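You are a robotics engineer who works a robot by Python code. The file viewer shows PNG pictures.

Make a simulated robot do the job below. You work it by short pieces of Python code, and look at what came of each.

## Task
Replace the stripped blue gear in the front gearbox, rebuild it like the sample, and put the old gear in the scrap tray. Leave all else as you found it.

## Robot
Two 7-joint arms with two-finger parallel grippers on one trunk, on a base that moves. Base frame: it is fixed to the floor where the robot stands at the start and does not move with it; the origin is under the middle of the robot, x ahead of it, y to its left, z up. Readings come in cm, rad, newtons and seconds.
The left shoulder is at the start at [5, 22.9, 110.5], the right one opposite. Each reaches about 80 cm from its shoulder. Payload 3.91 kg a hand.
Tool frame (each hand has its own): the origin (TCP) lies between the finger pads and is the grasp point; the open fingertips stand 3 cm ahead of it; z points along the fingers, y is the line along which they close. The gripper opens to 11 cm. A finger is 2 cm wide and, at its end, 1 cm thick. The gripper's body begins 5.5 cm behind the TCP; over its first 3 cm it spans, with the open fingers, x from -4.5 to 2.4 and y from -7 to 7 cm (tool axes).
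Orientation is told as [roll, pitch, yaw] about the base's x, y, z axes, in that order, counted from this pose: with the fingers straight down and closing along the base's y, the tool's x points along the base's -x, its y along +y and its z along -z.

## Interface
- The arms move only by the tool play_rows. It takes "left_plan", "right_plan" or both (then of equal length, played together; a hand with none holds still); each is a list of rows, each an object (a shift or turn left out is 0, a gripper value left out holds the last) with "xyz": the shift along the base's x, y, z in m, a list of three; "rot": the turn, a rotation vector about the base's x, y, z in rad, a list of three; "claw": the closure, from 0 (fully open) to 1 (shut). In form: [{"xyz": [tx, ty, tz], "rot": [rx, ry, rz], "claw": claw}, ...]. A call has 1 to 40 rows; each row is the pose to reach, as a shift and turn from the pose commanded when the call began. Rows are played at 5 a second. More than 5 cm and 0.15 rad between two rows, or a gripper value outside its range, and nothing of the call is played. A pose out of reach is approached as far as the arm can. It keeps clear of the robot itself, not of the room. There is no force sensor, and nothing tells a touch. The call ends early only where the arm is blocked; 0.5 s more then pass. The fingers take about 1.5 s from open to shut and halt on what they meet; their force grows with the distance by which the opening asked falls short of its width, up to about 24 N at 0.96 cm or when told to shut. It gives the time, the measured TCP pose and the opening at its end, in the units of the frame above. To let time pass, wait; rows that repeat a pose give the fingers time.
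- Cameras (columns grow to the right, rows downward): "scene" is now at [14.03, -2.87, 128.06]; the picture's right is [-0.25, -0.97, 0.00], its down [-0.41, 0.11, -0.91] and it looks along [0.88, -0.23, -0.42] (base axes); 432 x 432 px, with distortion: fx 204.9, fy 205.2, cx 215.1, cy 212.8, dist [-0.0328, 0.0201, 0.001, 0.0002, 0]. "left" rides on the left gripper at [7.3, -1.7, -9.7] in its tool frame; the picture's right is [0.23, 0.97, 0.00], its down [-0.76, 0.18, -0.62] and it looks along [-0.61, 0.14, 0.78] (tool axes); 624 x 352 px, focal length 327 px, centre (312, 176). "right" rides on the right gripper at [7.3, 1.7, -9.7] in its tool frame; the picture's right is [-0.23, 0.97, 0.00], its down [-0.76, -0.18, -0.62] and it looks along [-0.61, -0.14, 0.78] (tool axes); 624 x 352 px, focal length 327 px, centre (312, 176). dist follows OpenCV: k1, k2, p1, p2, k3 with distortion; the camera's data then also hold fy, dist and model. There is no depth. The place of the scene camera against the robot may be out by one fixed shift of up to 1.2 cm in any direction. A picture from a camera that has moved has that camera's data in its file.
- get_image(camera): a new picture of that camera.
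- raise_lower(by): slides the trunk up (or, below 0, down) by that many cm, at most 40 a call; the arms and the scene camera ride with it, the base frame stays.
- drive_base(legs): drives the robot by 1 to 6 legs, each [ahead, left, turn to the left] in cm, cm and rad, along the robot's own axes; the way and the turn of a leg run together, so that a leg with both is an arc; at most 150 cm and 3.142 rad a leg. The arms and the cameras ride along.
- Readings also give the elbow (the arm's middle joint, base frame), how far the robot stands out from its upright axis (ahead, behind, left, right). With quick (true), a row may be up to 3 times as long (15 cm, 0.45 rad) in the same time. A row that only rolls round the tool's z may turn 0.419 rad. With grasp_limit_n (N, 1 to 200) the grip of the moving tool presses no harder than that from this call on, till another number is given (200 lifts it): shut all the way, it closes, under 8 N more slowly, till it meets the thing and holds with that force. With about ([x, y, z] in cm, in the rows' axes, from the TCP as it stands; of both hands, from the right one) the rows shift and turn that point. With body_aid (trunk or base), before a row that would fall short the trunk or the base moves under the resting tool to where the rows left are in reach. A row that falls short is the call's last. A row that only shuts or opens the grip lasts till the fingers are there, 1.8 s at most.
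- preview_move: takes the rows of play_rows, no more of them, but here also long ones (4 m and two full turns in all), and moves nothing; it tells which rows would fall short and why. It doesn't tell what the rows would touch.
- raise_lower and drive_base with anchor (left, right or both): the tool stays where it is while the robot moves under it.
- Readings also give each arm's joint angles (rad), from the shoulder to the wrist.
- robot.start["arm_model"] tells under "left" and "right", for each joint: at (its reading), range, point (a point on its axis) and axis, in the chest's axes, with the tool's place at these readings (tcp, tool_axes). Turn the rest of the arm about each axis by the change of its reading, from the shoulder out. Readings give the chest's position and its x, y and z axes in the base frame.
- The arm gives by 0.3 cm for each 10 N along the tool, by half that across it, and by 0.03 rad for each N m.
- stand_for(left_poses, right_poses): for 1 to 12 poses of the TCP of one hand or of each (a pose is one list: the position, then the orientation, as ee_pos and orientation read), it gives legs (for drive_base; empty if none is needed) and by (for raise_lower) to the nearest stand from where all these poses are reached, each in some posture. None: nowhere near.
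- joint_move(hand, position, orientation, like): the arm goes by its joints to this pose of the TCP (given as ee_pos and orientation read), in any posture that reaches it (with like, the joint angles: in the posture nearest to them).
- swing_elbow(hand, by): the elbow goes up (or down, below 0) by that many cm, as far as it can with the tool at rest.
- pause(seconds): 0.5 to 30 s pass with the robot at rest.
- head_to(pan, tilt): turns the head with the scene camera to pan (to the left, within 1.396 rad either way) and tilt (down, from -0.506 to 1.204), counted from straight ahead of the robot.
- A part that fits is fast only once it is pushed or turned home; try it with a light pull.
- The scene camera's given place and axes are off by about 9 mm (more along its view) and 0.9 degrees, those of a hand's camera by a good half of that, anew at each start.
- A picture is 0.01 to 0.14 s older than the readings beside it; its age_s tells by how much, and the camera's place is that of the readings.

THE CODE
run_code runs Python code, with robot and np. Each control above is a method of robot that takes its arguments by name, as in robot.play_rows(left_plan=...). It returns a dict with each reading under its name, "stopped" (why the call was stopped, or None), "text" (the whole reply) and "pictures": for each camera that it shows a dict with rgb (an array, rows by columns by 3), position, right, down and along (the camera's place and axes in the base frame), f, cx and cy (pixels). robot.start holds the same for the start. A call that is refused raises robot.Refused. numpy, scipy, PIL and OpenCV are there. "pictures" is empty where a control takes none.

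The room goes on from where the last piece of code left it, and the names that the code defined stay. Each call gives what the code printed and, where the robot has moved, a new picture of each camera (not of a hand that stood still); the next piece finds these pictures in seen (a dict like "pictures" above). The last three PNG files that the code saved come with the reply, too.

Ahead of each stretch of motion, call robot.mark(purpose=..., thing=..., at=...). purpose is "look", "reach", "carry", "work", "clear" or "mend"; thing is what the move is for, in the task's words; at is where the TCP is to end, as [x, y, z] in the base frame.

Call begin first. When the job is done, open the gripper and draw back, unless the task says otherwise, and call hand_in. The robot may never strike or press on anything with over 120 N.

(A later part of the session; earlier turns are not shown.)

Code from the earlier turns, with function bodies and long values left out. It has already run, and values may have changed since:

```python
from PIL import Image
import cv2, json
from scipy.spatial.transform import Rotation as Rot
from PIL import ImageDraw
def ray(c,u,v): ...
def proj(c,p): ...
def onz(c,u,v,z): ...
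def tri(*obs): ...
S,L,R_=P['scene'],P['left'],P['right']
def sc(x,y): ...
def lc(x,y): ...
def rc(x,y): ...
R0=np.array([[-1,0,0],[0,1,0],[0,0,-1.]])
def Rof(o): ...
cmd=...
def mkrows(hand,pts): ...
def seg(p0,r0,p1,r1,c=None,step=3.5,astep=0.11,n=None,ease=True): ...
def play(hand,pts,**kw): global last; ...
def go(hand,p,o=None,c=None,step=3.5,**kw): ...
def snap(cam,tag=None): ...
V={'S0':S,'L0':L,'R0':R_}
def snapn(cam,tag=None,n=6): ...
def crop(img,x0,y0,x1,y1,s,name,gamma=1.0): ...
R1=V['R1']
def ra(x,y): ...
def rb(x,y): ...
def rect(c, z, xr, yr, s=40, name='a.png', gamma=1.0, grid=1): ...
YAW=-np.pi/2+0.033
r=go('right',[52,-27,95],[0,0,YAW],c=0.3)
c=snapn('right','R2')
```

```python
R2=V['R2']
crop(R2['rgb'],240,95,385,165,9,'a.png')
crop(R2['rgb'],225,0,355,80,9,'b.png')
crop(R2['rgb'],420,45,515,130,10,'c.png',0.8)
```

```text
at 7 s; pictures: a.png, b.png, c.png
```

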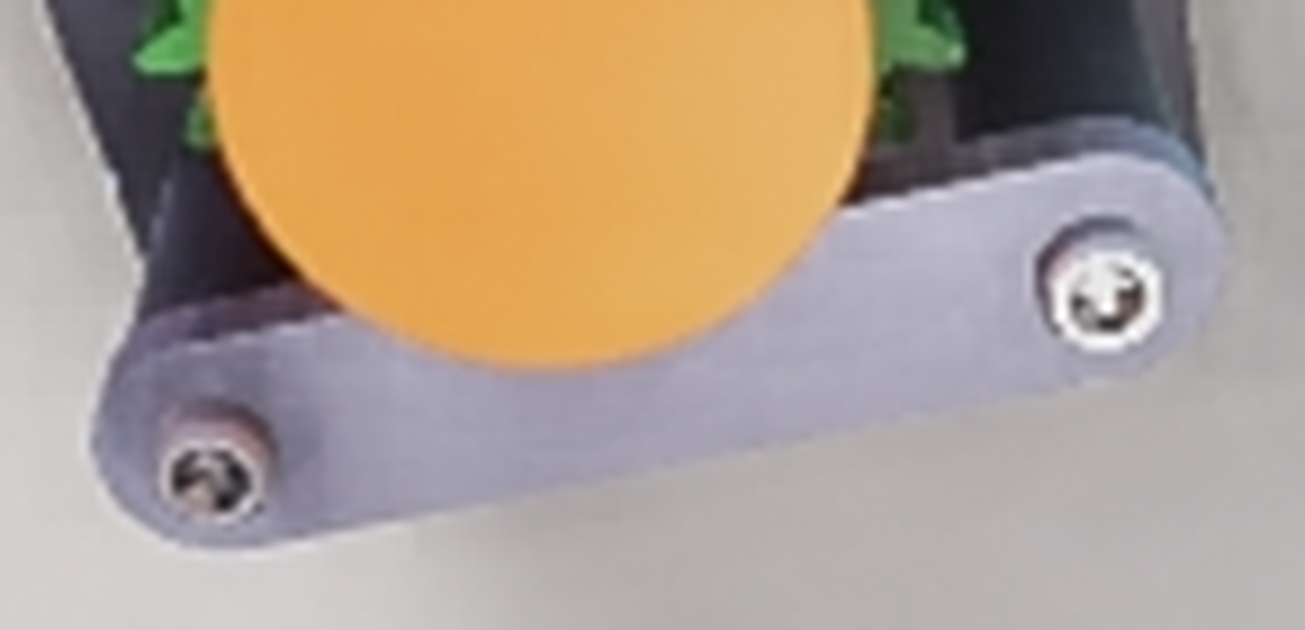

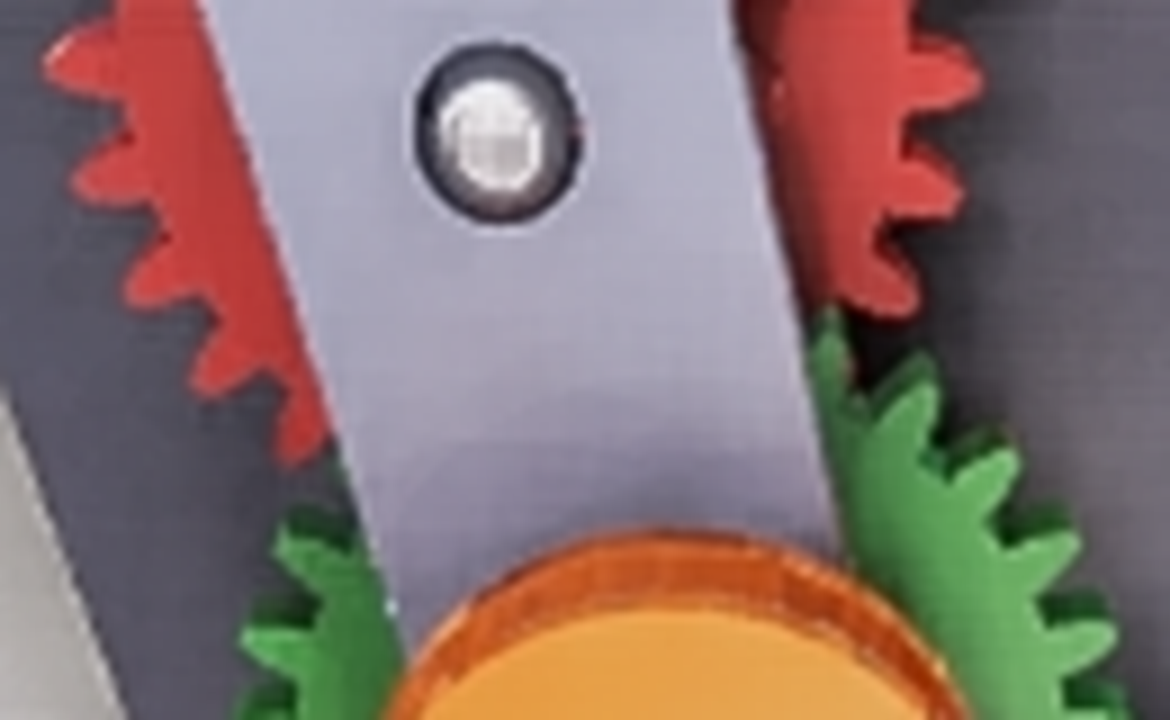

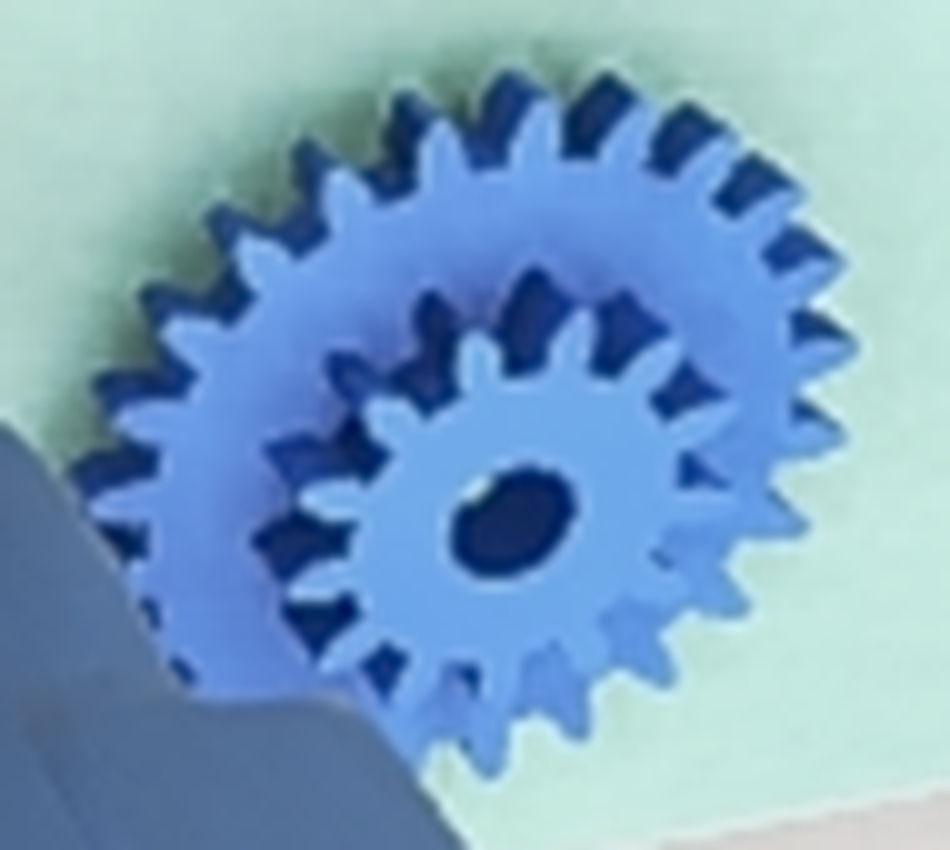

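```python
crop(R1['rgb'],175,200,220,245,16,'a.png')
s=snapn('scene','S2',10)
crop(s['rgb'],270,235,340,295,14,'b.png')
crop(s['rgb'],180,230,265,262,14,'c.png')
def r2a(x,y): return (R2,240+x/9,95+y/9)
def r2b(x,y): return (R2,225+x/9,y/9)
print('NR',tri(ra(168,299),r2a(211,480)))
print('FR',tri(ra(328,688),r2a(1108,299)))
print('red',tri(ra(742,379),r2b(491,135)))
print('orange',tri(ra(447,488),(R2,601/2,203/2)))
print('new',tri(ra(428,945),(R2,420+514/10,45+522/10)))
```

```text
NR (array([ 48.35, -30.42,  87.88]), [0.07, 0.07])
FR (array([ 54.64, -30.27,  87.83]), [0.11, 0.11])
red (array([ 51.29, -23.25,  87.68]), [0.08, 0.08])
orange (array([ 51.43, -27.41,  88.71]), [0.09, 0.09])
new (array([ 62.01, -31.07,  85.11]), [0.17, 0.17])
at 7 s; pictures: a.png, b.png, c.png
```

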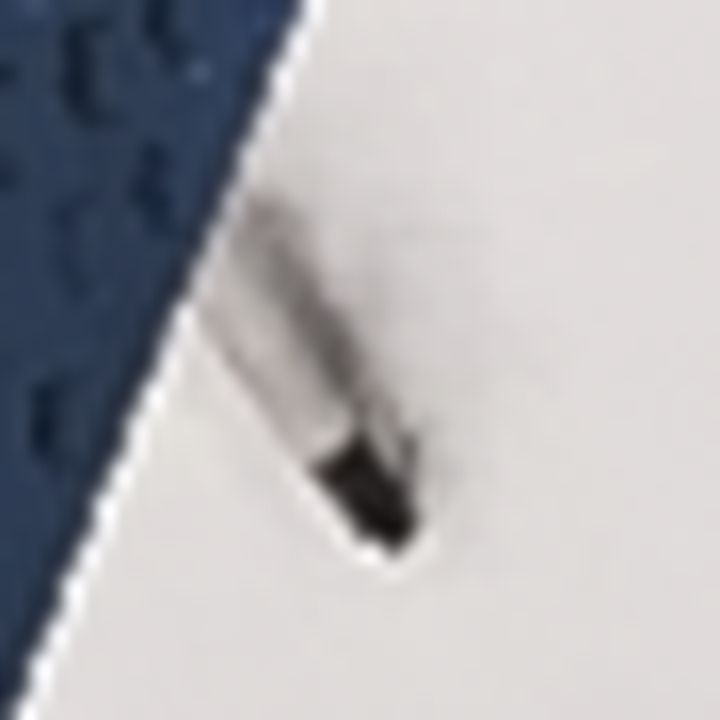

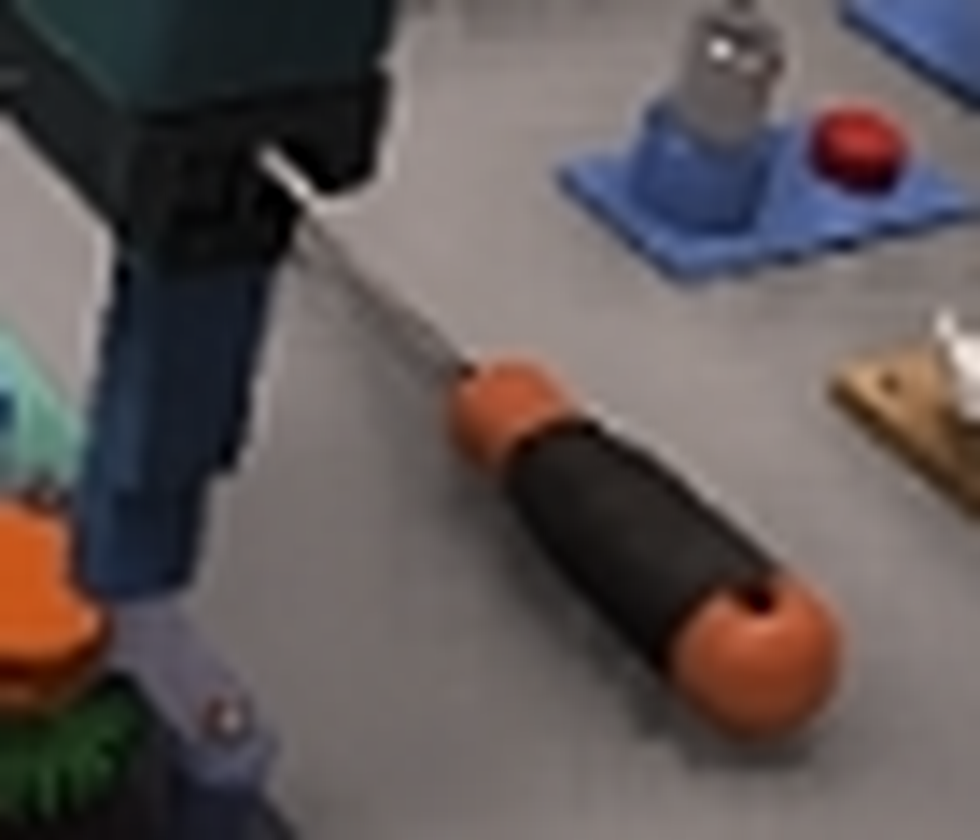

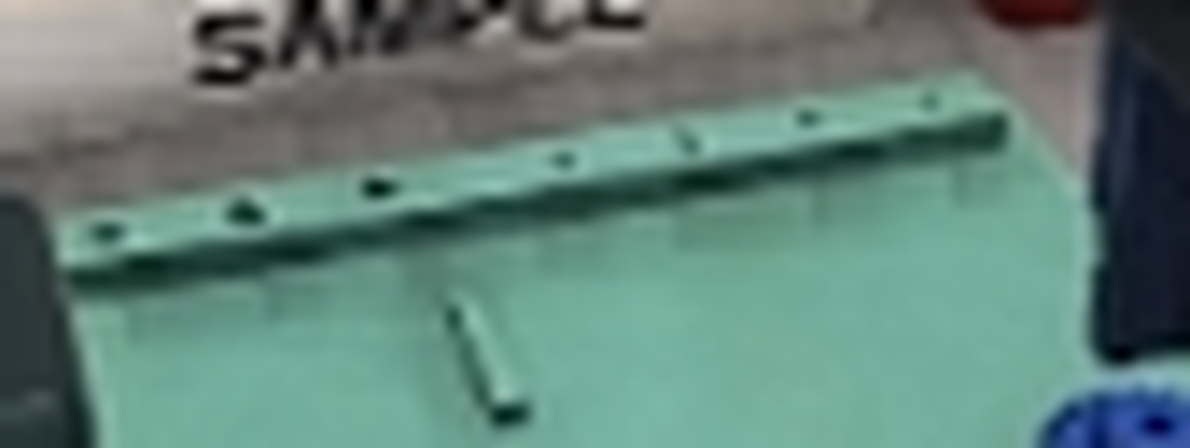

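```python
V['R0']=dict(R_,tcp=np.array(robot.start['right_ee_pos']),ori=np.array(robot.start['right_orientation']),cam='right')
V['L0']=dict(L,tcp=np.array(robot.start['left_ee_pos']),ori=np.array(robot.start['left_orientation']),cam='left')
def toolR(o): return Rof(o).as_matrix()@R0
for k in ['R0','R1','R2','L0']:
    c=V[k]; T=toolR(c['ori'])
    print(k,(T.T@(c['position']-c['tcp'])).round(3),(T.T@np.array([c['right'],c['down'],c['along']]).T).T.round(4).tolist())
def mark(img,x0,y0,x1,y1,s,name,pts,gamma=1.0,r=5):
    a=img[y0:y1,x0:x1]
    if gamma!=1: a=(255*(a/255.)**gamma).astype(np.uint8)
    im=Image.fromarray(a).resize(((x1-x0)*s,(y1-y0)*s),Image.LANCZOS); d=ImageDraw.Draw(im)
    for u,v in pts:
        x=(u-x0)*s;y=(v-y0)*s
        if r>1: d.line([(x-r,y),(x+r,y)],fill=(255,0,255)); d.line([(x,y-r),(x,y+r)],fill=(255,0,255))
        else: d.ellipse([x-1,y-1,x+1,y+1],fill=(255,0,255))
    if name: im.save(name)
    return im
def hcat(ims,name):
    W=sum(i.width for i in ims);H=max(i.height for i in ims);o=Image.new('RGB',(W,H));x=0
    for i in ims:o.paste(i,(x,0));x+=i.width
    o.save(name)
def tips(c,g):
    T=toolR(c['ori']); return proj(c,[c['tcp']+T@np.array([x,y*g/2,3]) for y in(-1,1) for x in (1,-1)])
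t=tips(R2,7.71);print(t)
hcat([mark(R2['rgb'],195,115,250,185,12,None,t,0.6),mark(R2['rgb'],385,78,440,158,12,None,t,0.6)],'a.png')
t=tips(R1,10.99);print(t)
hcat([mark(R1['rgb'],160,125,215,195,12,None,t,0.6),mark(R1['rgb'],425,65,480,145,12,None,t,0.6)],'b.png')
```

```text
R0 [ 7.17  1.54 -9.82] [[-0.226, 0.9742, 0.0003], [-0.7625, -0.1767, -0.6223], [-0.6061, -0.1409, 0.7828]]
R1 [ 7.14   1.62  -9.936] [[-0.228, 0.9737, 0.0007], [-0.761, -0.1777, -0.624], [-0.6074, -0.1429, 0.7815]]
R2 [ 7.249  1.764 -9.992] [[-0.2271, 0.9739, -0.0021], [-0.7603, -0.1786, -0.6246], [-0.6086, -0.1402, 0.7809]]
L0 [ 7.438 -1.558 -9.864] [[0.2285, 0.9736, 0.0017], [-0.76, 0.1795, -0.6246], [-0.6084, 0.1413, 0.7808]]
[[221.38412931 123.57659438]
 [237.6155706  158.77035701]
 [394.17149161  86.41904406]
 [397.44107998 127.21223317]]
[[190.41429942 128.94415813]
 [208.89276002 163.49860214]
 [439.68777097  75.26577588]
 [439.28389582 118.06005443]]
at 7 s; pictures: a.png, b.png
```

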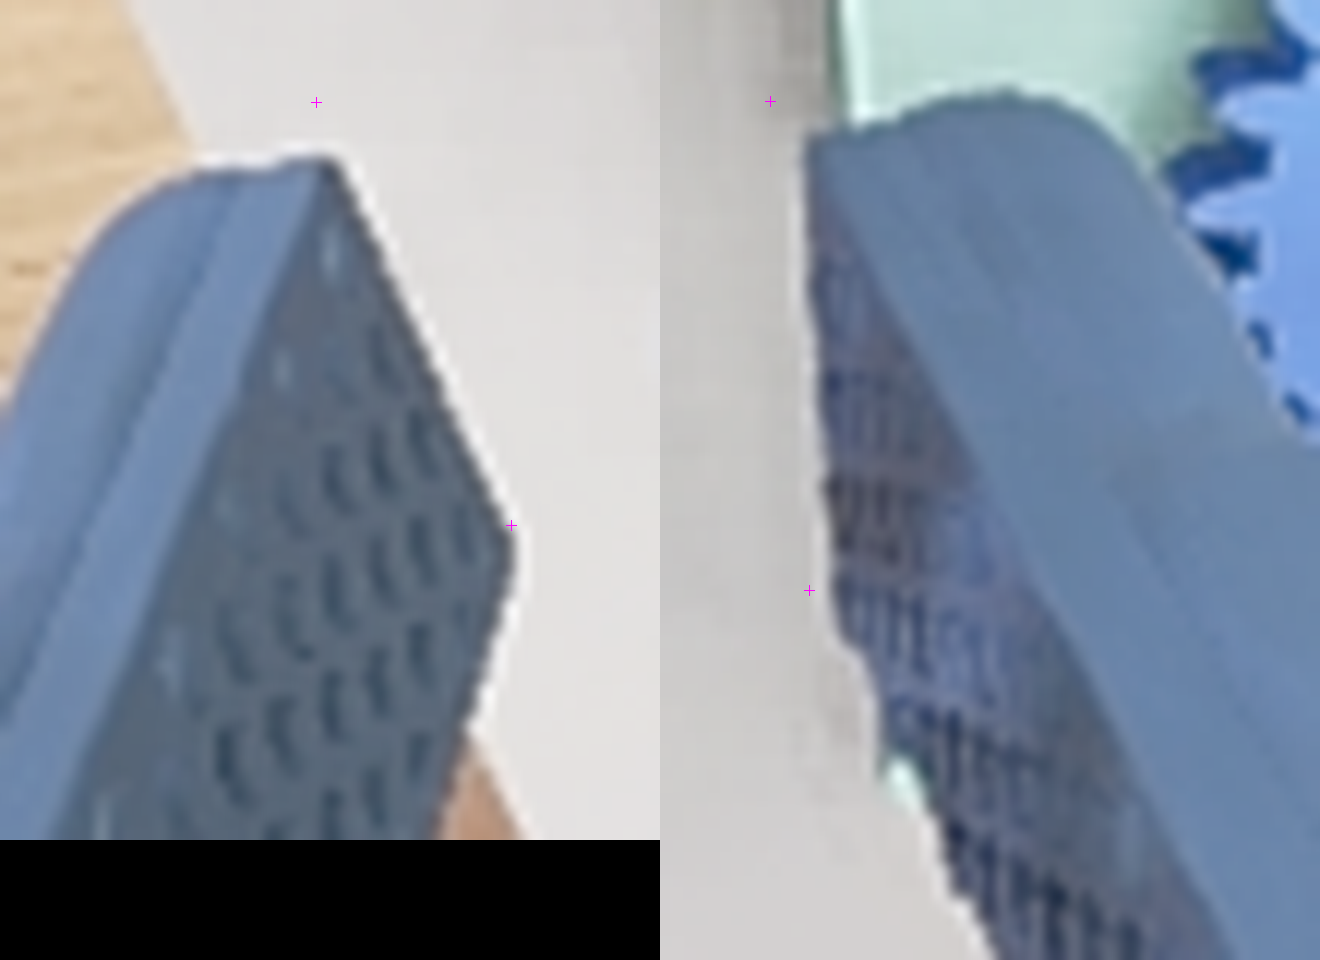

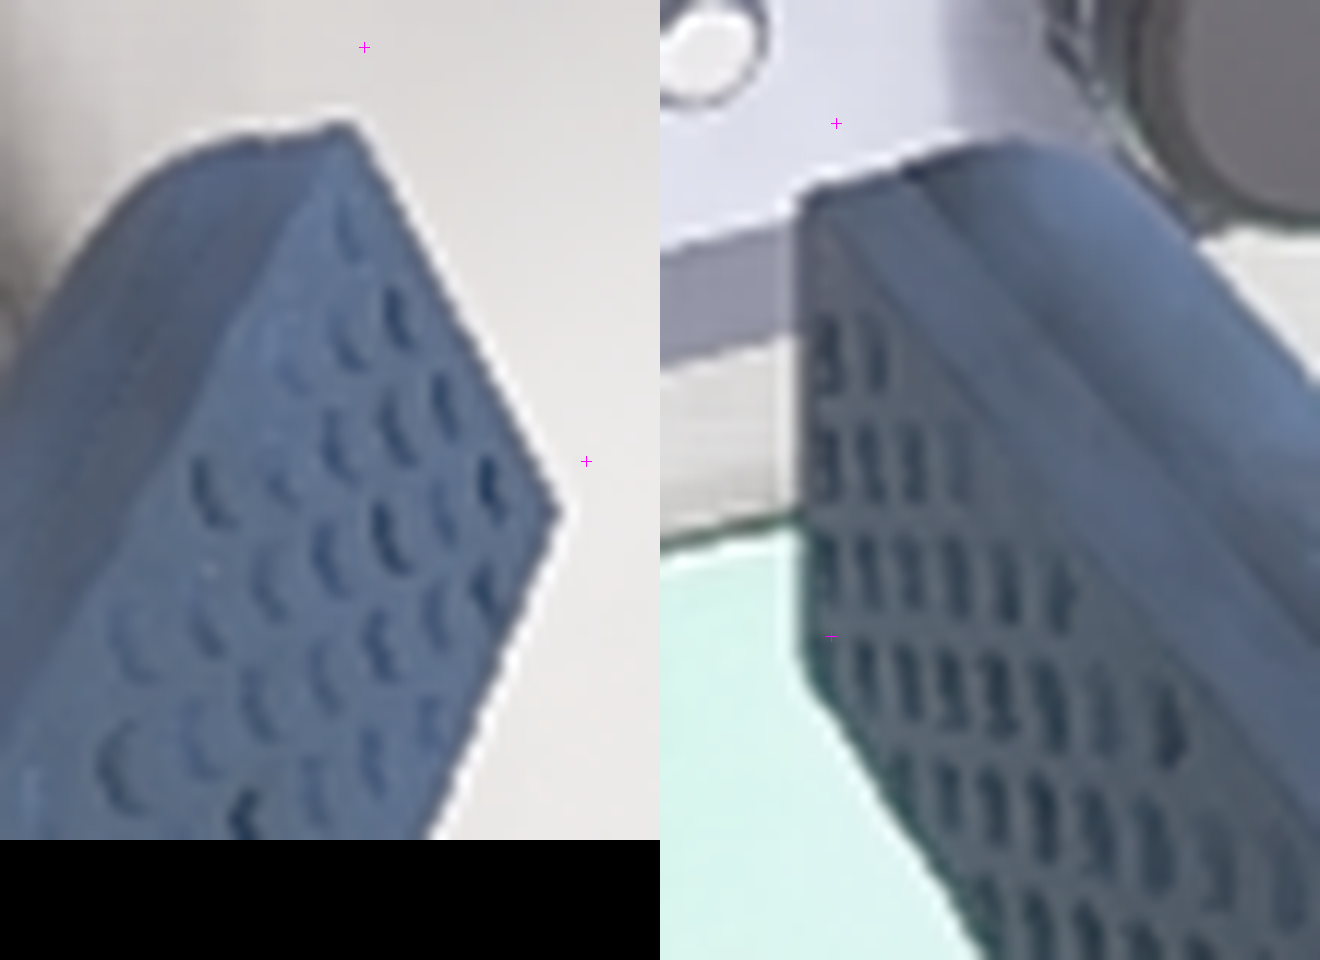

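```python
from scipy.optimize import least_squares
MR0={'right':np.array([[-0.2270,0.9739,0.0],[-0.7612,-0.1775,-0.6237],[-0.6074,-0.1416,0.7817]]).T,
     'left':np.array([[0.2275,0.9738,0.0],[-0.7608,0.1778,-0.6241],[-0.6078,0.1420,0.7813]]).T}
for k in MR0:
    u,_,vt=np.linalg.svd(MR0[k]); MR0[k]=u@vt
MP0={'right':np.array([7.2,1.65,-9.9]),'left':np.array([7.4,-1.6,-9.85])}
MOUNT={'right':np.zeros(6),'left':np.zeros(6)}
def camfrom(tcp,T,cam,m=None):
    m=MOUNT[cam] if m is None else m
    Rc=T@Rot.from_rotvec(m[3:]).as_matrix()@MR0[cam]
    return dict(position=tcp+T@(MP0[cam]+m[:3]),right=Rc[:,0],down=Rc[:,1],along=Rc[:,2],f=327.3,cx=312.,cy=176.)
DV={}
def cal(k,m=None,dv=None):
    c=V[k] if isinstance(k,str) else k
    if dv is None: dv=DV.get(k,np.zeros(6)) if isinstance(k,str) else np.zeros(6)
    T=Rot.from_rotvec(dv[3:]).as_matrix()@toolR(c['ori'])
    o=camfrom(c['tcp']+dv[:3],T,c['cam'],m); o['rgb']=c['rgb']; o['tcp']=c['tcp']+dv[:3]; o['T']=T
    return o
OBS={}  # name -> {view:(u,v,sigma)}
def ob(name,view,u,v,s=0.35): OBS.setdefault(name,{})[view]=(u,v,s)
FO=[]   # (cam,gap,xsign,ysign,u,v)
FO+=[('right',10.99,1,-1,188.9,135.0),('right',10.99,-1,-1,206.9,167.8),('right',10.99,1,1,436.7,81.1),('right',10.99,-1,1,436.75,121.0)]
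FO+=[('right',7.71,1,-1,222.7,127.9),('right',7.71,-1,-1,238.1,160.7),('right',7.71,1,1,396.9,89.25),('right',7.71,-1,1,399.7,130.5)]
def A(n,v,t,s=0.35): ob(n,v,t[1],t[2],s)
A('NR','R1',ra(168,299));A('NR','R2',r2a(211,480));A('NR','R0',rc(238,471),0.6)
A('FR','R1',ra(328,688));A('FR','R2',r2a(1108,299))
A('red','R1',ra(742,379));A('red','R2',r2b(491,135))
A('orange','R1',ra(447,488));ob('orange','R2',300.5,101.6,0.5)
A('new','R1',ra(428,945));ob('new','R2',420+51.4,45+52.2)
A('blue','R1',rb(353,414));A('blue','R0',rc(965,436),0.7)
PT={}
def BA(verbose=True,cams=('right',),sv=(0.05,0.0015)):
    names=[n for n in OBS if len([v for v in OBS[n] if V[v]['cam'] in cams])>=2]
    views=sorted({v for n in names for v in OBS[n] if V[v]['cam'] in cams})
    X0=[tri(*[(cal(v),)+OBS[n][v][:2] for v in OBS[n] if v in views])[0] for n in names]
    x0=np.concatenate([MOUNT[c] for c in cams]+[[0.95,3.0,0.0]]+[DV.get(v,np.zeros(6)) for v in views]+X0)
    nc=6*len(cams)
    def un(x):
        return {c:x[6*i:6*i+6] for i,c in enumerate(cams)},x[nc:nc+3],{v:x[nc+3+6*i:nc+9+6*i] for i,v in enumerate(views)},x[nc+3+6*len(views):].reshape(-1,3)
    def res(x,det=False):
        m,fp,dv,X=un(x); r=[];D=[]
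        C={v:cal(v,m[V[v]['cam']],dv[v]) for v in views}
        for n,p in zip(names,X):
            for v,(u,w,s) in OBS[n].items():
                if v in C:
                    e=proj(C[v],p)[0]-[u,w]; r+=list(e/s); D.append((n,v,e.round(1).tolist()))
        for cam,g,sx,sy,u,w in FO:
            if cam in cams:
                e=proj(camfrom(np.zeros(3),np.eye(3),cam,m[cam]),[sx*fp[0],sy*(g/2+fp[2]),fp[1]])[0]-[u,w]; r+=list(e/0.6); D.append(('fing',g,e.round(1).tolist()))
        for c in cams: r+=list(m[c][:3]/0.35)+list(m[c][3:]/0.007)
        r+=[(fp[0]-1)/0.1,(fp[1]-3)/0.07,fp[2]/0.05]
        for v in views: r+=list(dv[v][:3]/sv[0])+list(dv[v][3:]/sv[1])
        return D if det else np.array(r)
    sol=least_squares(res,x0,x_scale='jac')
    m,fp,dv,X=un(sol.x)
    sd=np.sqrt(np.diag(np.linalg.inv(sol.jac.T@sol.jac))); sm,_,_,sX=un(sd)
    MOUNT.update(m); DV.update(dv); PT.update(dict(zip(names,X)))
    if verbose:
        print('cost',round(sol.cost*2,1),'n',len(sol.fun)-len(x0),'finger',fp.round(3))
        for c in cams: print('mount',c,m[c].round(4),'+-',sm[c].round(4))
        for v in views: print(v,dv[v].round(4))
        for n,p,s in zip(names,X,sX): print(n,p.round(2),'+-',s.round(2))
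        print([d for d in res(sol.x,True) if np.abs(d[2]).max()>0.65])
BA()
```

```text
cost 17.4 n 24 finger [0.97  3.003 0.039]
mount right [ 0.1121 -0.0276 -0.0756 -0.0093  0.0035  0.0008] +- [0.088  0.0595 0.1087 0.0032 0.0051 0.0022]
R0 [ 0.0193  0.0063  0.0238  0.0003 -0.0007  0.    ]
R1 [-0.0405 -0.017  -0.014  -0.0001  0.0009 -0.    ]
R2 [ 0.0212  0.0107 -0.0099  0.0001 -0.0005 -0.0003]
NR [ 48.22 -30.4   87.37] +- [0.06 0.07 0.16]
FR [ 54.61 -30.24  87.36] +- [0.05 0.09 0.2 ]
red [ 51.22 -23.09  87.16] +- [0.05 0.06 0.18]
orange [ 51.35 -27.34  88.25] +- [0.05 0.07 0.17]
new [ 62.17 -31.06  84.52] +- [0.13 0.14 0.31]
blue [ 50.99 -15.3   87.11] +- [0.11 0.1  0.31]
[('fing', 10.99, [-0.1, 0.7]), ('fing', 7.71, [0.1, 0.9]), ('fing', 7.71, [0.0, -1.4])]
at 7 s; pictures: none, as the robot has not moved
```

```python
from scipy.ndimage import map_coordinates, gaussian_filter1d
def samp(img,uv):
    return np.stack([map_coordinates(img[...,k].astype(float),[uv[...,1]-.5,uv[...,0]-.5],order=3,mode='nearest') for k in range(3)],-1)
def fitcurve(model,p0,views,rng=(3,2,1.5,1.2),fixed=(),keep=None,minstr=6,show=None,prior=None):
    # model(p)-> (pts Nx3, tangents Nx3); keep(view_index,pts,uv)->mask
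    p=np.array(p0,float); free=[i for i in range(len(p)) if i not in fixed]
    for R in rng:
        data=[]
        for vi,c in enumerate(views):
            X,Tn=model(p); uv=proj(c,X); t=proj(c,X+1e-3*Tn)-uv; t/=np.linalg.norm(t,axis=1,keepdims=True); n=np.stack([t[:,1],-t[:,0]],1)
            ss=np.arange(-R-.5,R+.51,0.1)
            pr=samp(c['rgb'],uv[:,None]+ss[None,:,None]*n[:,None])
            g=np.linalg.norm(gaussian_filter1d(pr,4,axis=1,order=1),axis=2)*10
            g[:,:5]=0;g[:,-5:]=0
            j=g.argmax(1); st=g.max(1)
            H,W=c['rgb'].shape[:2]
            ok=(st>minstr)&(j>5)&(j<len(ss)-6)&(uv[:,0]>2)&(uv[:,0]<W-2)&(uv[:,1]>2)&(uv[:,1]<H-2)
            if keep: ok&=keep(vi,X,uv)
            data.append((c,ok,uv+ss[j][:,None]*n,n))
        def res(q):
            pp=p.copy();pp[free]=q; X,_=model(pp)
            r=[((proj(c,X)-e)*n).sum(1)[ok] for c,ok,e,n in data]
            if prior: r.append(np.array(prior(pp)))
            return np.concatenate(r)
        sol=least_squares(res,p[free],loss='cauchy',f_scale=0.35); p[free]=sol.x
    r=res(sol.x); print('fit',p.round(3),'n',len(r),'med',np.median(np.abs(r)).round(2))
    if show:
        ims=[]
        for c,ok,e,n in data:
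            uv=proj(c,model(p)[0]); H,W=c['rgb'].shape[:2]
            x0,y0=np.maximum(uv.min(0)-10,0).astype(int);x1,y1=np.minimum(uv.max(0)+10,[W,H]).astype(int)
            s=max(1,int(min(1300/len(data)/(x1-x0),900/(y1-y0))))
            ims.append(mark(c['rgb'],x0,y0,x1,y1,s,None,uv[ok],0.8,r=1))
        hcat(ims,show)
    return p
def circ(p,n=90):
    a=np.linspace(0,2*np.pi,n,endpoint=False)
    return np.stack([p[0]+p[3]*np.cos(a),p[1]+p[3]*np.sin(a),np.full(n,p[2])],1),np.stack([-np.sin(a),np.cos(a),0*a],1)
C1,C2=cal('R1'),cal('R2')
po=fitcurve(circ,[51.35,-27.34,88.25,2.0],[C1,C2],show='a.png')
rect(C1,86.9,(45,58),(-34,-6),45,'b.png')
rect(C2,86.9,(45,58),(-34,-6),45,'c.png')
```

```text
fit [ 51.342 -27.3    88.624   1.992] n 177 med 0.12
at 7 s; pictures: a.png, b.png, c.png
```

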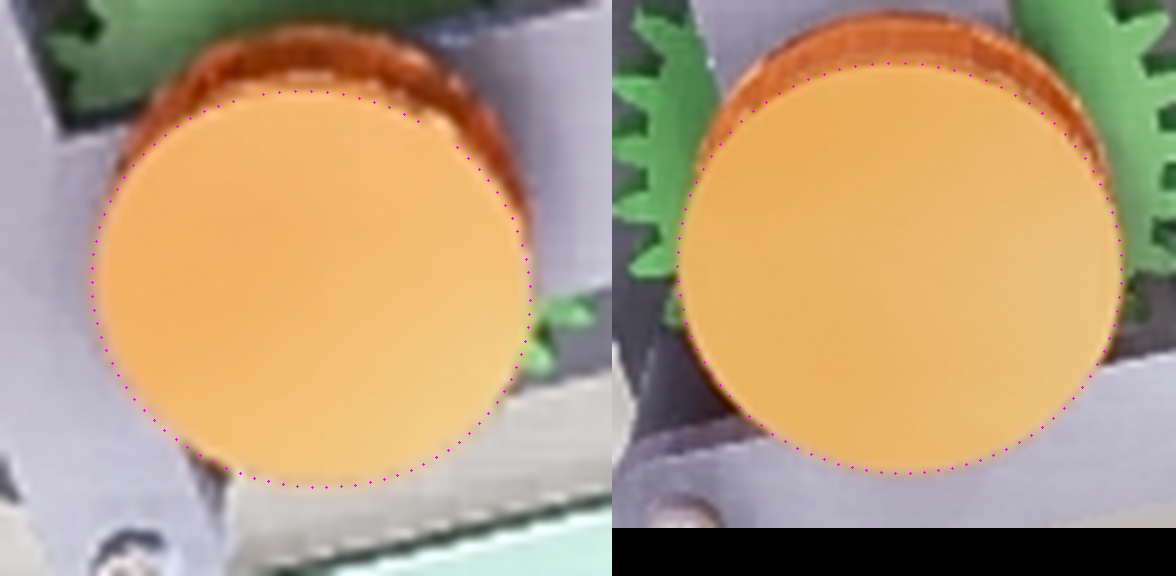

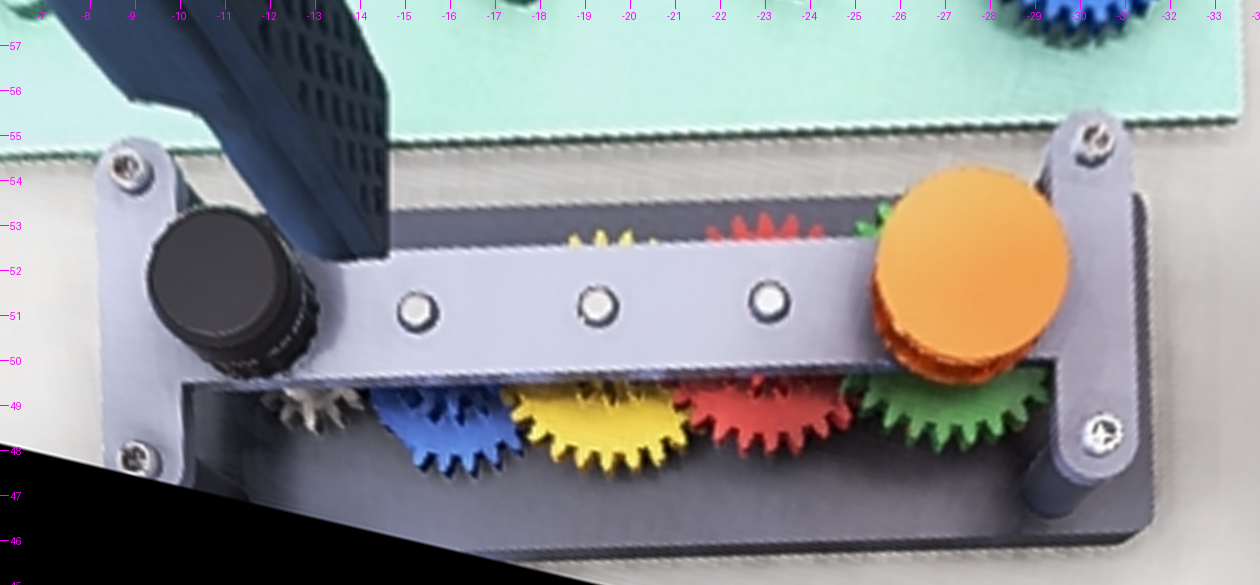

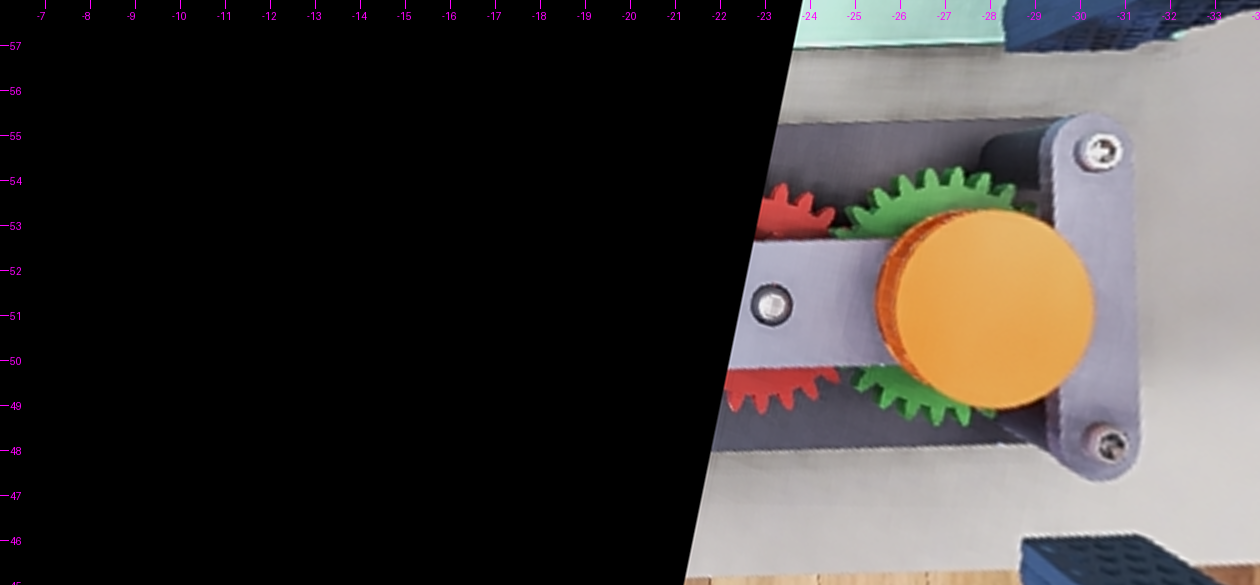

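```python
l=snapn('left','L1',8)
hcat([mark(l['rgb'],160,75,215,145,12,None,[],0.6),mark(l['rgb'],415,130,470,200,12,None,[],0.6)],'a.png')
crop(l['rgb'],0,110,290,250,5,'b.png')
crop(R1['rgb'],225,130,585,225,4,'c.png')
```

```text
at 7 s; pictures: a.png, b.png, c.png
```

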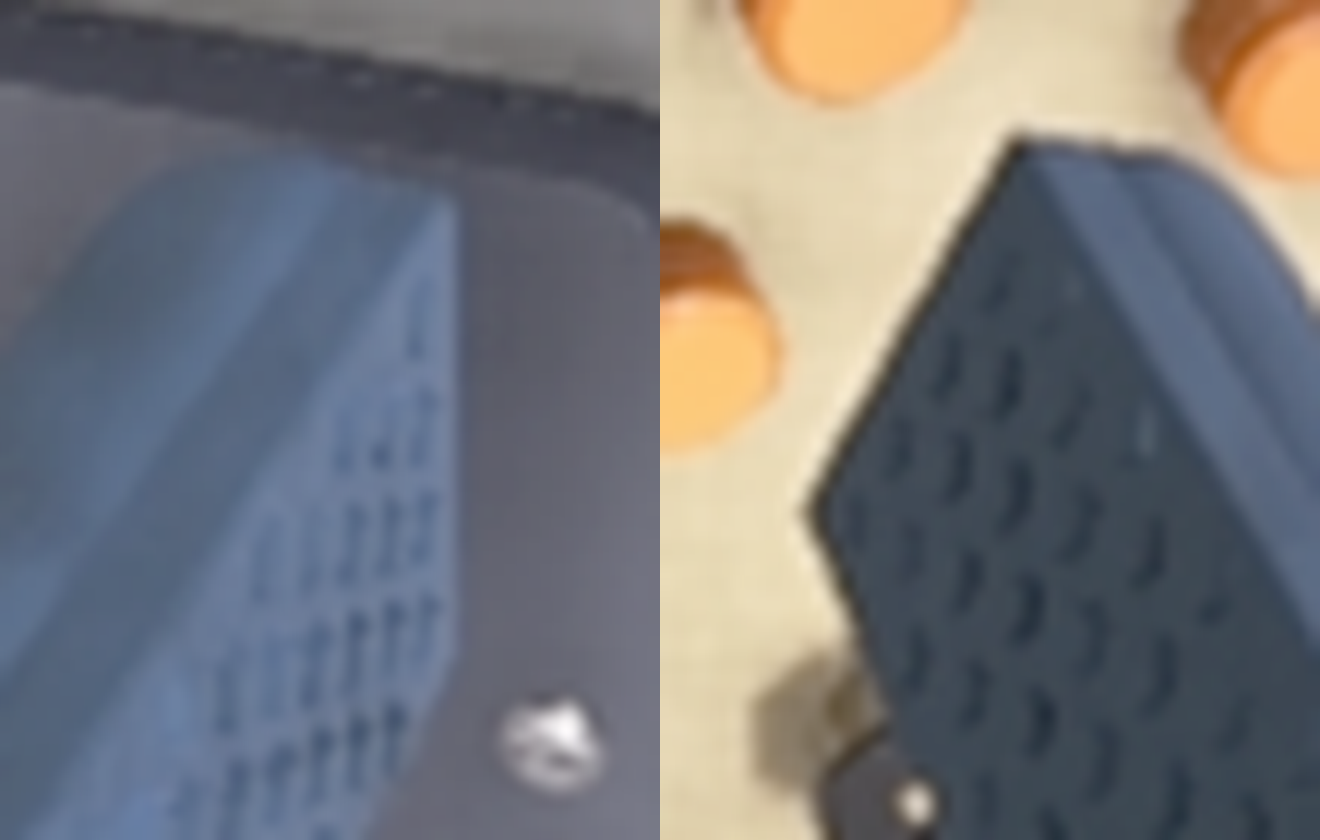

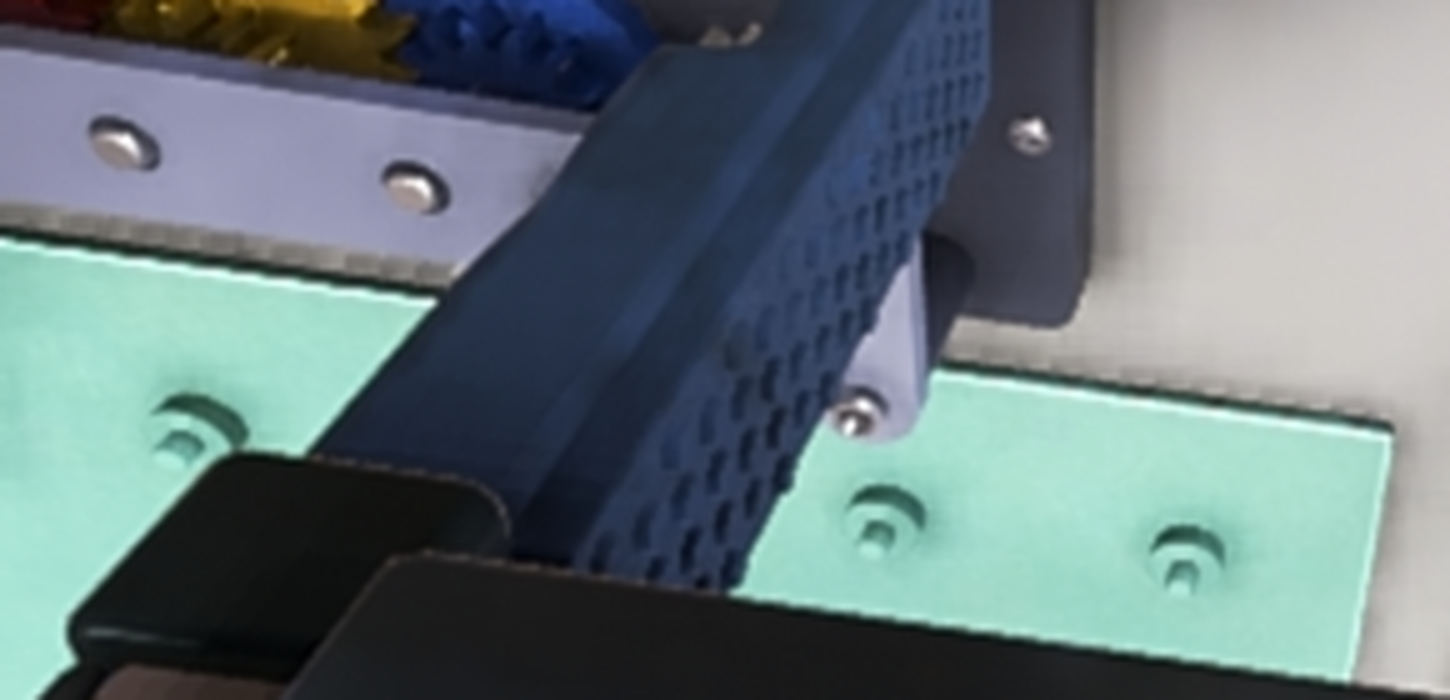

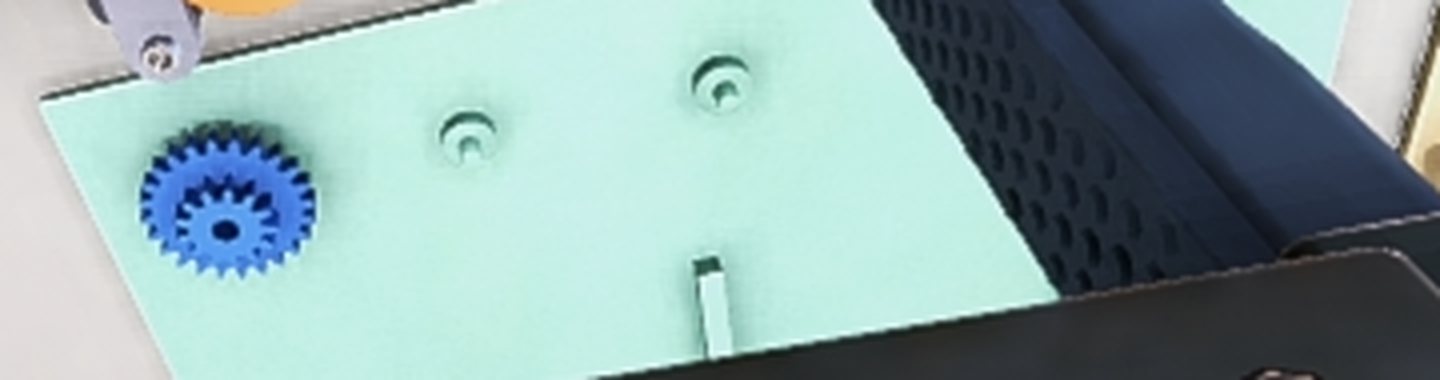

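```python
FO+=[('left',11.01,1,-1,160+459/12,75+195/12),('left',11.01,-1,-1,160+459/12,75+655/12),('left',11.01,1,1,415+(1015-660)/12,130+135/12),('left',11.01,-1,1,415+(805-660)/12,130+515/12)]
def l1(x,y): return (None,x/5,110+y/5)
def r1c(x,y): return (None,225+x/4,130+y/4)
A('blue','L1',l1(409,191),0.5)
A('yel','L1',l1(117,146),0.5);A('yel','R1',rb(52,490))
A('FL','L1',l1(853,418),0.6);A('FL','R1',rb(824,526))
A('matL','L1',l1(1394,434),0.5);A('matL','R1',rb(1227,463),0.5)
A('peg3','L1',l1(193,429),0.7);A('peg3','R1',r1c(723,89),0.6)
BA(cams=('right','left'))
```

```text
cost 573.6 n 38 finger [0.958 2.993 0.003]
mount right [ 0.1152 -0.0875  0.0642 -0.014  -0.0021  0.0032] +- [0.0716 0.0506 0.1    0.0027 0.0038 0.0021]
mount left [ 0.3172 -0.2095  0.1201  0.0247 -0.0122  0.0124] +- [0.086  0.0933 0.0996 0.0048 0.0053 0.0031]
L1 [-0.0471  0.0338  0.0462 -0.0023 -0.0005  0.002 ]
R0 [ 0.0225  0.0408  0.0512  0.0017 -0.0013  0.0001]
R1 [ 0.0125 -0.0811 -0.0881  0.      0.0009 -0.0024]
R2 [ 0.0121  0.0065 -0.0093  0.0001 -0.0003 -0.0003]
NR [ 48.27 -30.33  87.5 ] +- [0.05 0.06 0.13]
FR [ 54.59 -30.21  87.51] +- [0.05 0.08 0.16]
red [ 51.26 -23.13  87.34] +- [0.05 0.05 0.15]
orange [ 51.37 -27.32  88.38] +- [0.05 0.06 0.14]
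new [ 62.04 -31.03  84.76] +- [0.11 0.11 0.24]
blue [ 50.96 -15.52  87.72] +- [0.08 0.06 0.18]
yel [ 50.98 -19.44  87.91] +- [0.09 0.06 0.2 ]
FL [54.08 -9.29 87.66] +- [0.1  0.07 0.19]
matL [57.51 -0.27 82.3 ] +- [0.16 0.12 0.26]
peg3 [ 55.98 -18.47  89.82] +- [0.13 0.07 0.21]
[('blue', 'R1', [0.3, 0.7]), ('blue', 'R0', [0.6, 0.9]), ('blue', 'L1', [-0.0, -1.9]), ('yel', 'L1', [-0.2, -1.8]), ('yel', 'R1', [0.5, 0.8]), ('FL', 'L1', [-0.4, -2.2]), ('peg3', 'L1', [1.7, 10.6]), ('peg3', 'R1', [-4.3, -7.3]), ('fing', 7.71, [0.3, 1.1]), ('fing', 7.71, [-0.0, -1.9]), ('fing', 11.01, [0.4, -1.0]), ('fing', 11.01, [-0.3, 0.7]), ('fing', 11.01, [-0.9, 1.0])]
at 7 s; pictures: none, as the robot has not moved
```

```python
del OBS['peg3']
A('peg2','L1',l1(193,429),0.7);A('peg2','R1',r1c(468,141),0.6)
MOUNT={'right':np.zeros(6),'left':np.zeros(6)};DV.clear()
BA(cams=('right','left'))
```

```text
cost 28.0 n 38 finger [0.96  3.    0.038]
mount right [ 0.125  -0.0451 -0.0696 -0.0106  0.0023  0.0009] +- [0.0721 0.0511 0.1005 0.0027 0.0038 0.0021]
mount left [ 1.555e-01 -6.088e-01  6.700e-02  8.000e-04  2.000e-04  6.900e-03] +- [0.0848 0.0944 0.0988 0.0049 0.0051 0.0031]
L1 [-0.0236 -0.0044 -0.0166  0.0002  0.0001 -0.0002]
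R0 [ 0.0228  0.0114  0.0307  0.0006 -0.0008  0.    ]
R1 [-0.0213 -0.0202 -0.0058 -0.0001  0.0008 -0.0004]
R2 [ 0.0222  0.0132 -0.0083  0.0001 -0.0005 -0.0003]
NR [ 48.24 -30.37  87.42] +- [0.05 0.06 0.13]
FR [ 54.62 -30.21  87.42] +- [0.05 0.08 0.16]
red [ 51.23 -23.08  87.23] +- [0.05 0.05 0.15]
orange [ 51.37 -27.32  88.31] +- [0.05 0.06 0.14]
new [ 62.14 -31.02  84.62] +- [0.12 0.12 0.24]
blue [ 50.98 -15.32  87.25] +- [0.08 0.06 0.18]
yel [ 51.11 -19.32  87.22] +- [0.09 0.06 0.21]
FL [54.03 -9.05 87.39] +- [0.1  0.07 0.19]
matL [5.742e+01 5.000e-02 8.200e+01] +- [0.16 0.12 0.27]
peg2 [ 62.1  -23.93  82.66] +- [0.24 0.11 0.36]
[('fing', 7.71, [0.1, 0.7]), ('fing', 7.71, [0.0, -1.7])]
at 7 s; pictures: none, as the robot has not moved
```

```python
def sadj(c,m):
    Rm=Rot.from_rotvec(m[3:]).as_matrix(); B=np.array([c['right'],c['down'],c['along']]).T
    B2=B@Rm; o=dict(c); o.update(position=c['position']+B@m[:3],right=B2[:,0],down=B2[:,1],along=B2[:,2]); return o
so=[(PT['NR'],sc(757,608)),(PT['FL'],sc(238,606)),(PT['blue'],sc(399,633)),(PT['yel'],sc(488,613)),(PT['red'],sc(570,596)),(PT['FR'],sc(678,512)),([51.35,-27.3,88.6],sc(660,548)),(PT['new'],sc(617,453)),(PT['peg2'],sc(489,507)),(onz(cal('R1'),*r1c(40,99)[1:],82.1),sc(724,524))]
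f=lambda m: np.concatenate([(proj(sadj(S,m),p)[0]-o[1:])/0.4 for p,o in so]+[m[:3]/0.7,m[3:]/0.012])
sol=least_squares(f,np.zeros(6)); SM=sol.x; print(SM.round(4),sol.cost); SC=sadj(S,SM)
for n,(x,y),z in [('tray front bottom L',(556,280),81.9),('tray front bottom R',(684,258),81.9),('rim FL',(552,250),84.9),('rim FR',(690,222),84.9),('rim BL',(493,178),84.9),('rim BR',(622,160),84.9),('mat BR',(540,300),82.1),('rib near',(339,450),82.1),('sample L',(95,335),81.9),('sample R',(495,278),81.9)]:
    print(n,onz(SC,*sc(x,y)[1:],z).round(1))
print('edge',onz(SC,200,347,81.9).round(1),onz(SC,350,302,81.9).round(1))
print('right leg foot',onz(SC,373,382,0).round(1),' left leg',onz(cal('L1'),520,82,0).round(1),onz(cal('L1'),497,18,75).round(1))
poses=[[51,-11.7,90,0,0,YAW],[51.3,-27.3,90,0,0,YAW],[62,-10,87,0,0,YAW],[73,-17,86,0,0,YAW],[88,-43,88,0,0,YAW]]
print(robot.stand_for(right_poses=poses))
print(robot.stand_for(right_poses=poses[:4]))
print(robot.stand_for(right_poses=poses[:4]+[[88,-43,88,0.45,0,YAW]]))
```

```text
[ 4.750e-02  4.439e-01  1.483e+00 -1.360e-02 -1.100e-03  3.800e-03] 5.62248424100091
tray front bottom L [ 83.9 -37.4  81.9]
tray front bottom R [ 84.4 -47.7  81.9]
rim FL [ 83.1 -36.5  84.9]
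rim FR [ 84.3 -47.8  84.9]
rim BL [ 94.7 -36.7  84.9]
rim BR [ 95.1 -47.8  84.9]
mat BR [ 81.4 -35.1  82.1]
rib near [ 69.4 -17.6  82.1]
sample L [85.2 -5.1 81.9]
sample R [ 85.3 -33.3  81.9]
edge [42.2 -6.6 81.9] [ 43.4 -47.7  81.9]
right leg foot [ 50.7 -97.9   0. ]  left leg [62.  77.6  0. ] [37.5 16.6 75. ]
{'stopped': None, 'text': 'legs: [[22.5, -22.5, 0.0], [0.0, 0.0, 0.524]]\nby: -20.0', 'legs': [[22.5, -22.5, 0.0], [0.0, 0.0, 0.524]], 'by': -20.0, 'pictures': {}}
{'stopped': None, 'text': 'legs: [[22.5, 7.5, 0.0]]\nby: 0.0', 'legs': [[22.5, 7.5, 0.0]], 'by': 0.0, 'pictures': {}}
{'stopped': None, 'text': 'legs: [[15.0, -22.5, 0.0], [0.0, 0.0, 0.524]]\nby: 0.0', 'legs': [[15.0, -22.5, 0.0], [0.0, 0.0, 0.524]], 'by': 0.0, 'pictures': {}}
at 7 s; pictures: scene
```

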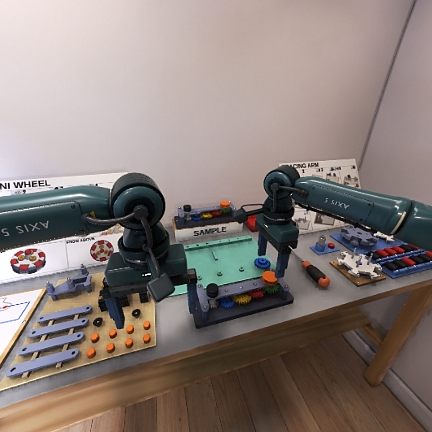

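```python
pts=seg(*cmd['left'],[34,27,101],Rof([0,0,0]))
print(robot.preview_move(left_plan=mkrows('left',pts))['text'])
robot.mark(purpose='clear',thing='left hand, out of the way of the gearbox and the mat',at=[34,27,101])
r=play('left',pts)
s=snapn('scene','S3',8)
robot.mark(purpose='look',thing='room in front of the bench and the gearbox',at=[52,-27,95])
r=robot.head_to(pan=-0.4,tilt=1.0); last=r
print(r['text'])
crop(s['rgb'],130,190,290,335,7,'a.png')
```

```text
every row is in reach
left t 9.2 pos [33.99, 27.06, 100.93] ori [0.0, 0.001, -0.003] gap 11.01 stopped None | cmd [ 34.  27. 101.]
time_s: 10.5
left_ee_pos: [33.95, 27.05, 100.93]
left_orientation: [0.001, 0.001, -0.001]
left_finger_gap: 11.01
left_joint angles: [1.798, 1.211, -1.466, 2.217, -1.312, 1.773, -2.107]
left_elbow: [17.19, 51.48, 113.54]
right_ee_pos: [51.94, -27.12, 95.02]
right_orientation: [0.001, 0.0, -1.538]
right_finger_gap: 7.71
right_joint angles: [1.573, 0.822, -1.459, 1.504, -1.58, 1.684, -0.922]
right_elbow: [27.58, -44.12, 110.88]
trunk travel left (down, up): [-32.5, 17.8]
robot x, y, heading: [-0.03, -0.03, 0.004]
stands out: [57.6, 29.5, 57.5, 50.7]
chest position: [0.04, 0.02, 110.45]
chest axes: [[1.0, 0.0, 0.0], [0.0, 1.0, 0.0], [0.0, 0.0, 1.0]]
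head pan, tilt: [-0.4, 0.998]
at 11 s; pictures: scene, left, a.png
```

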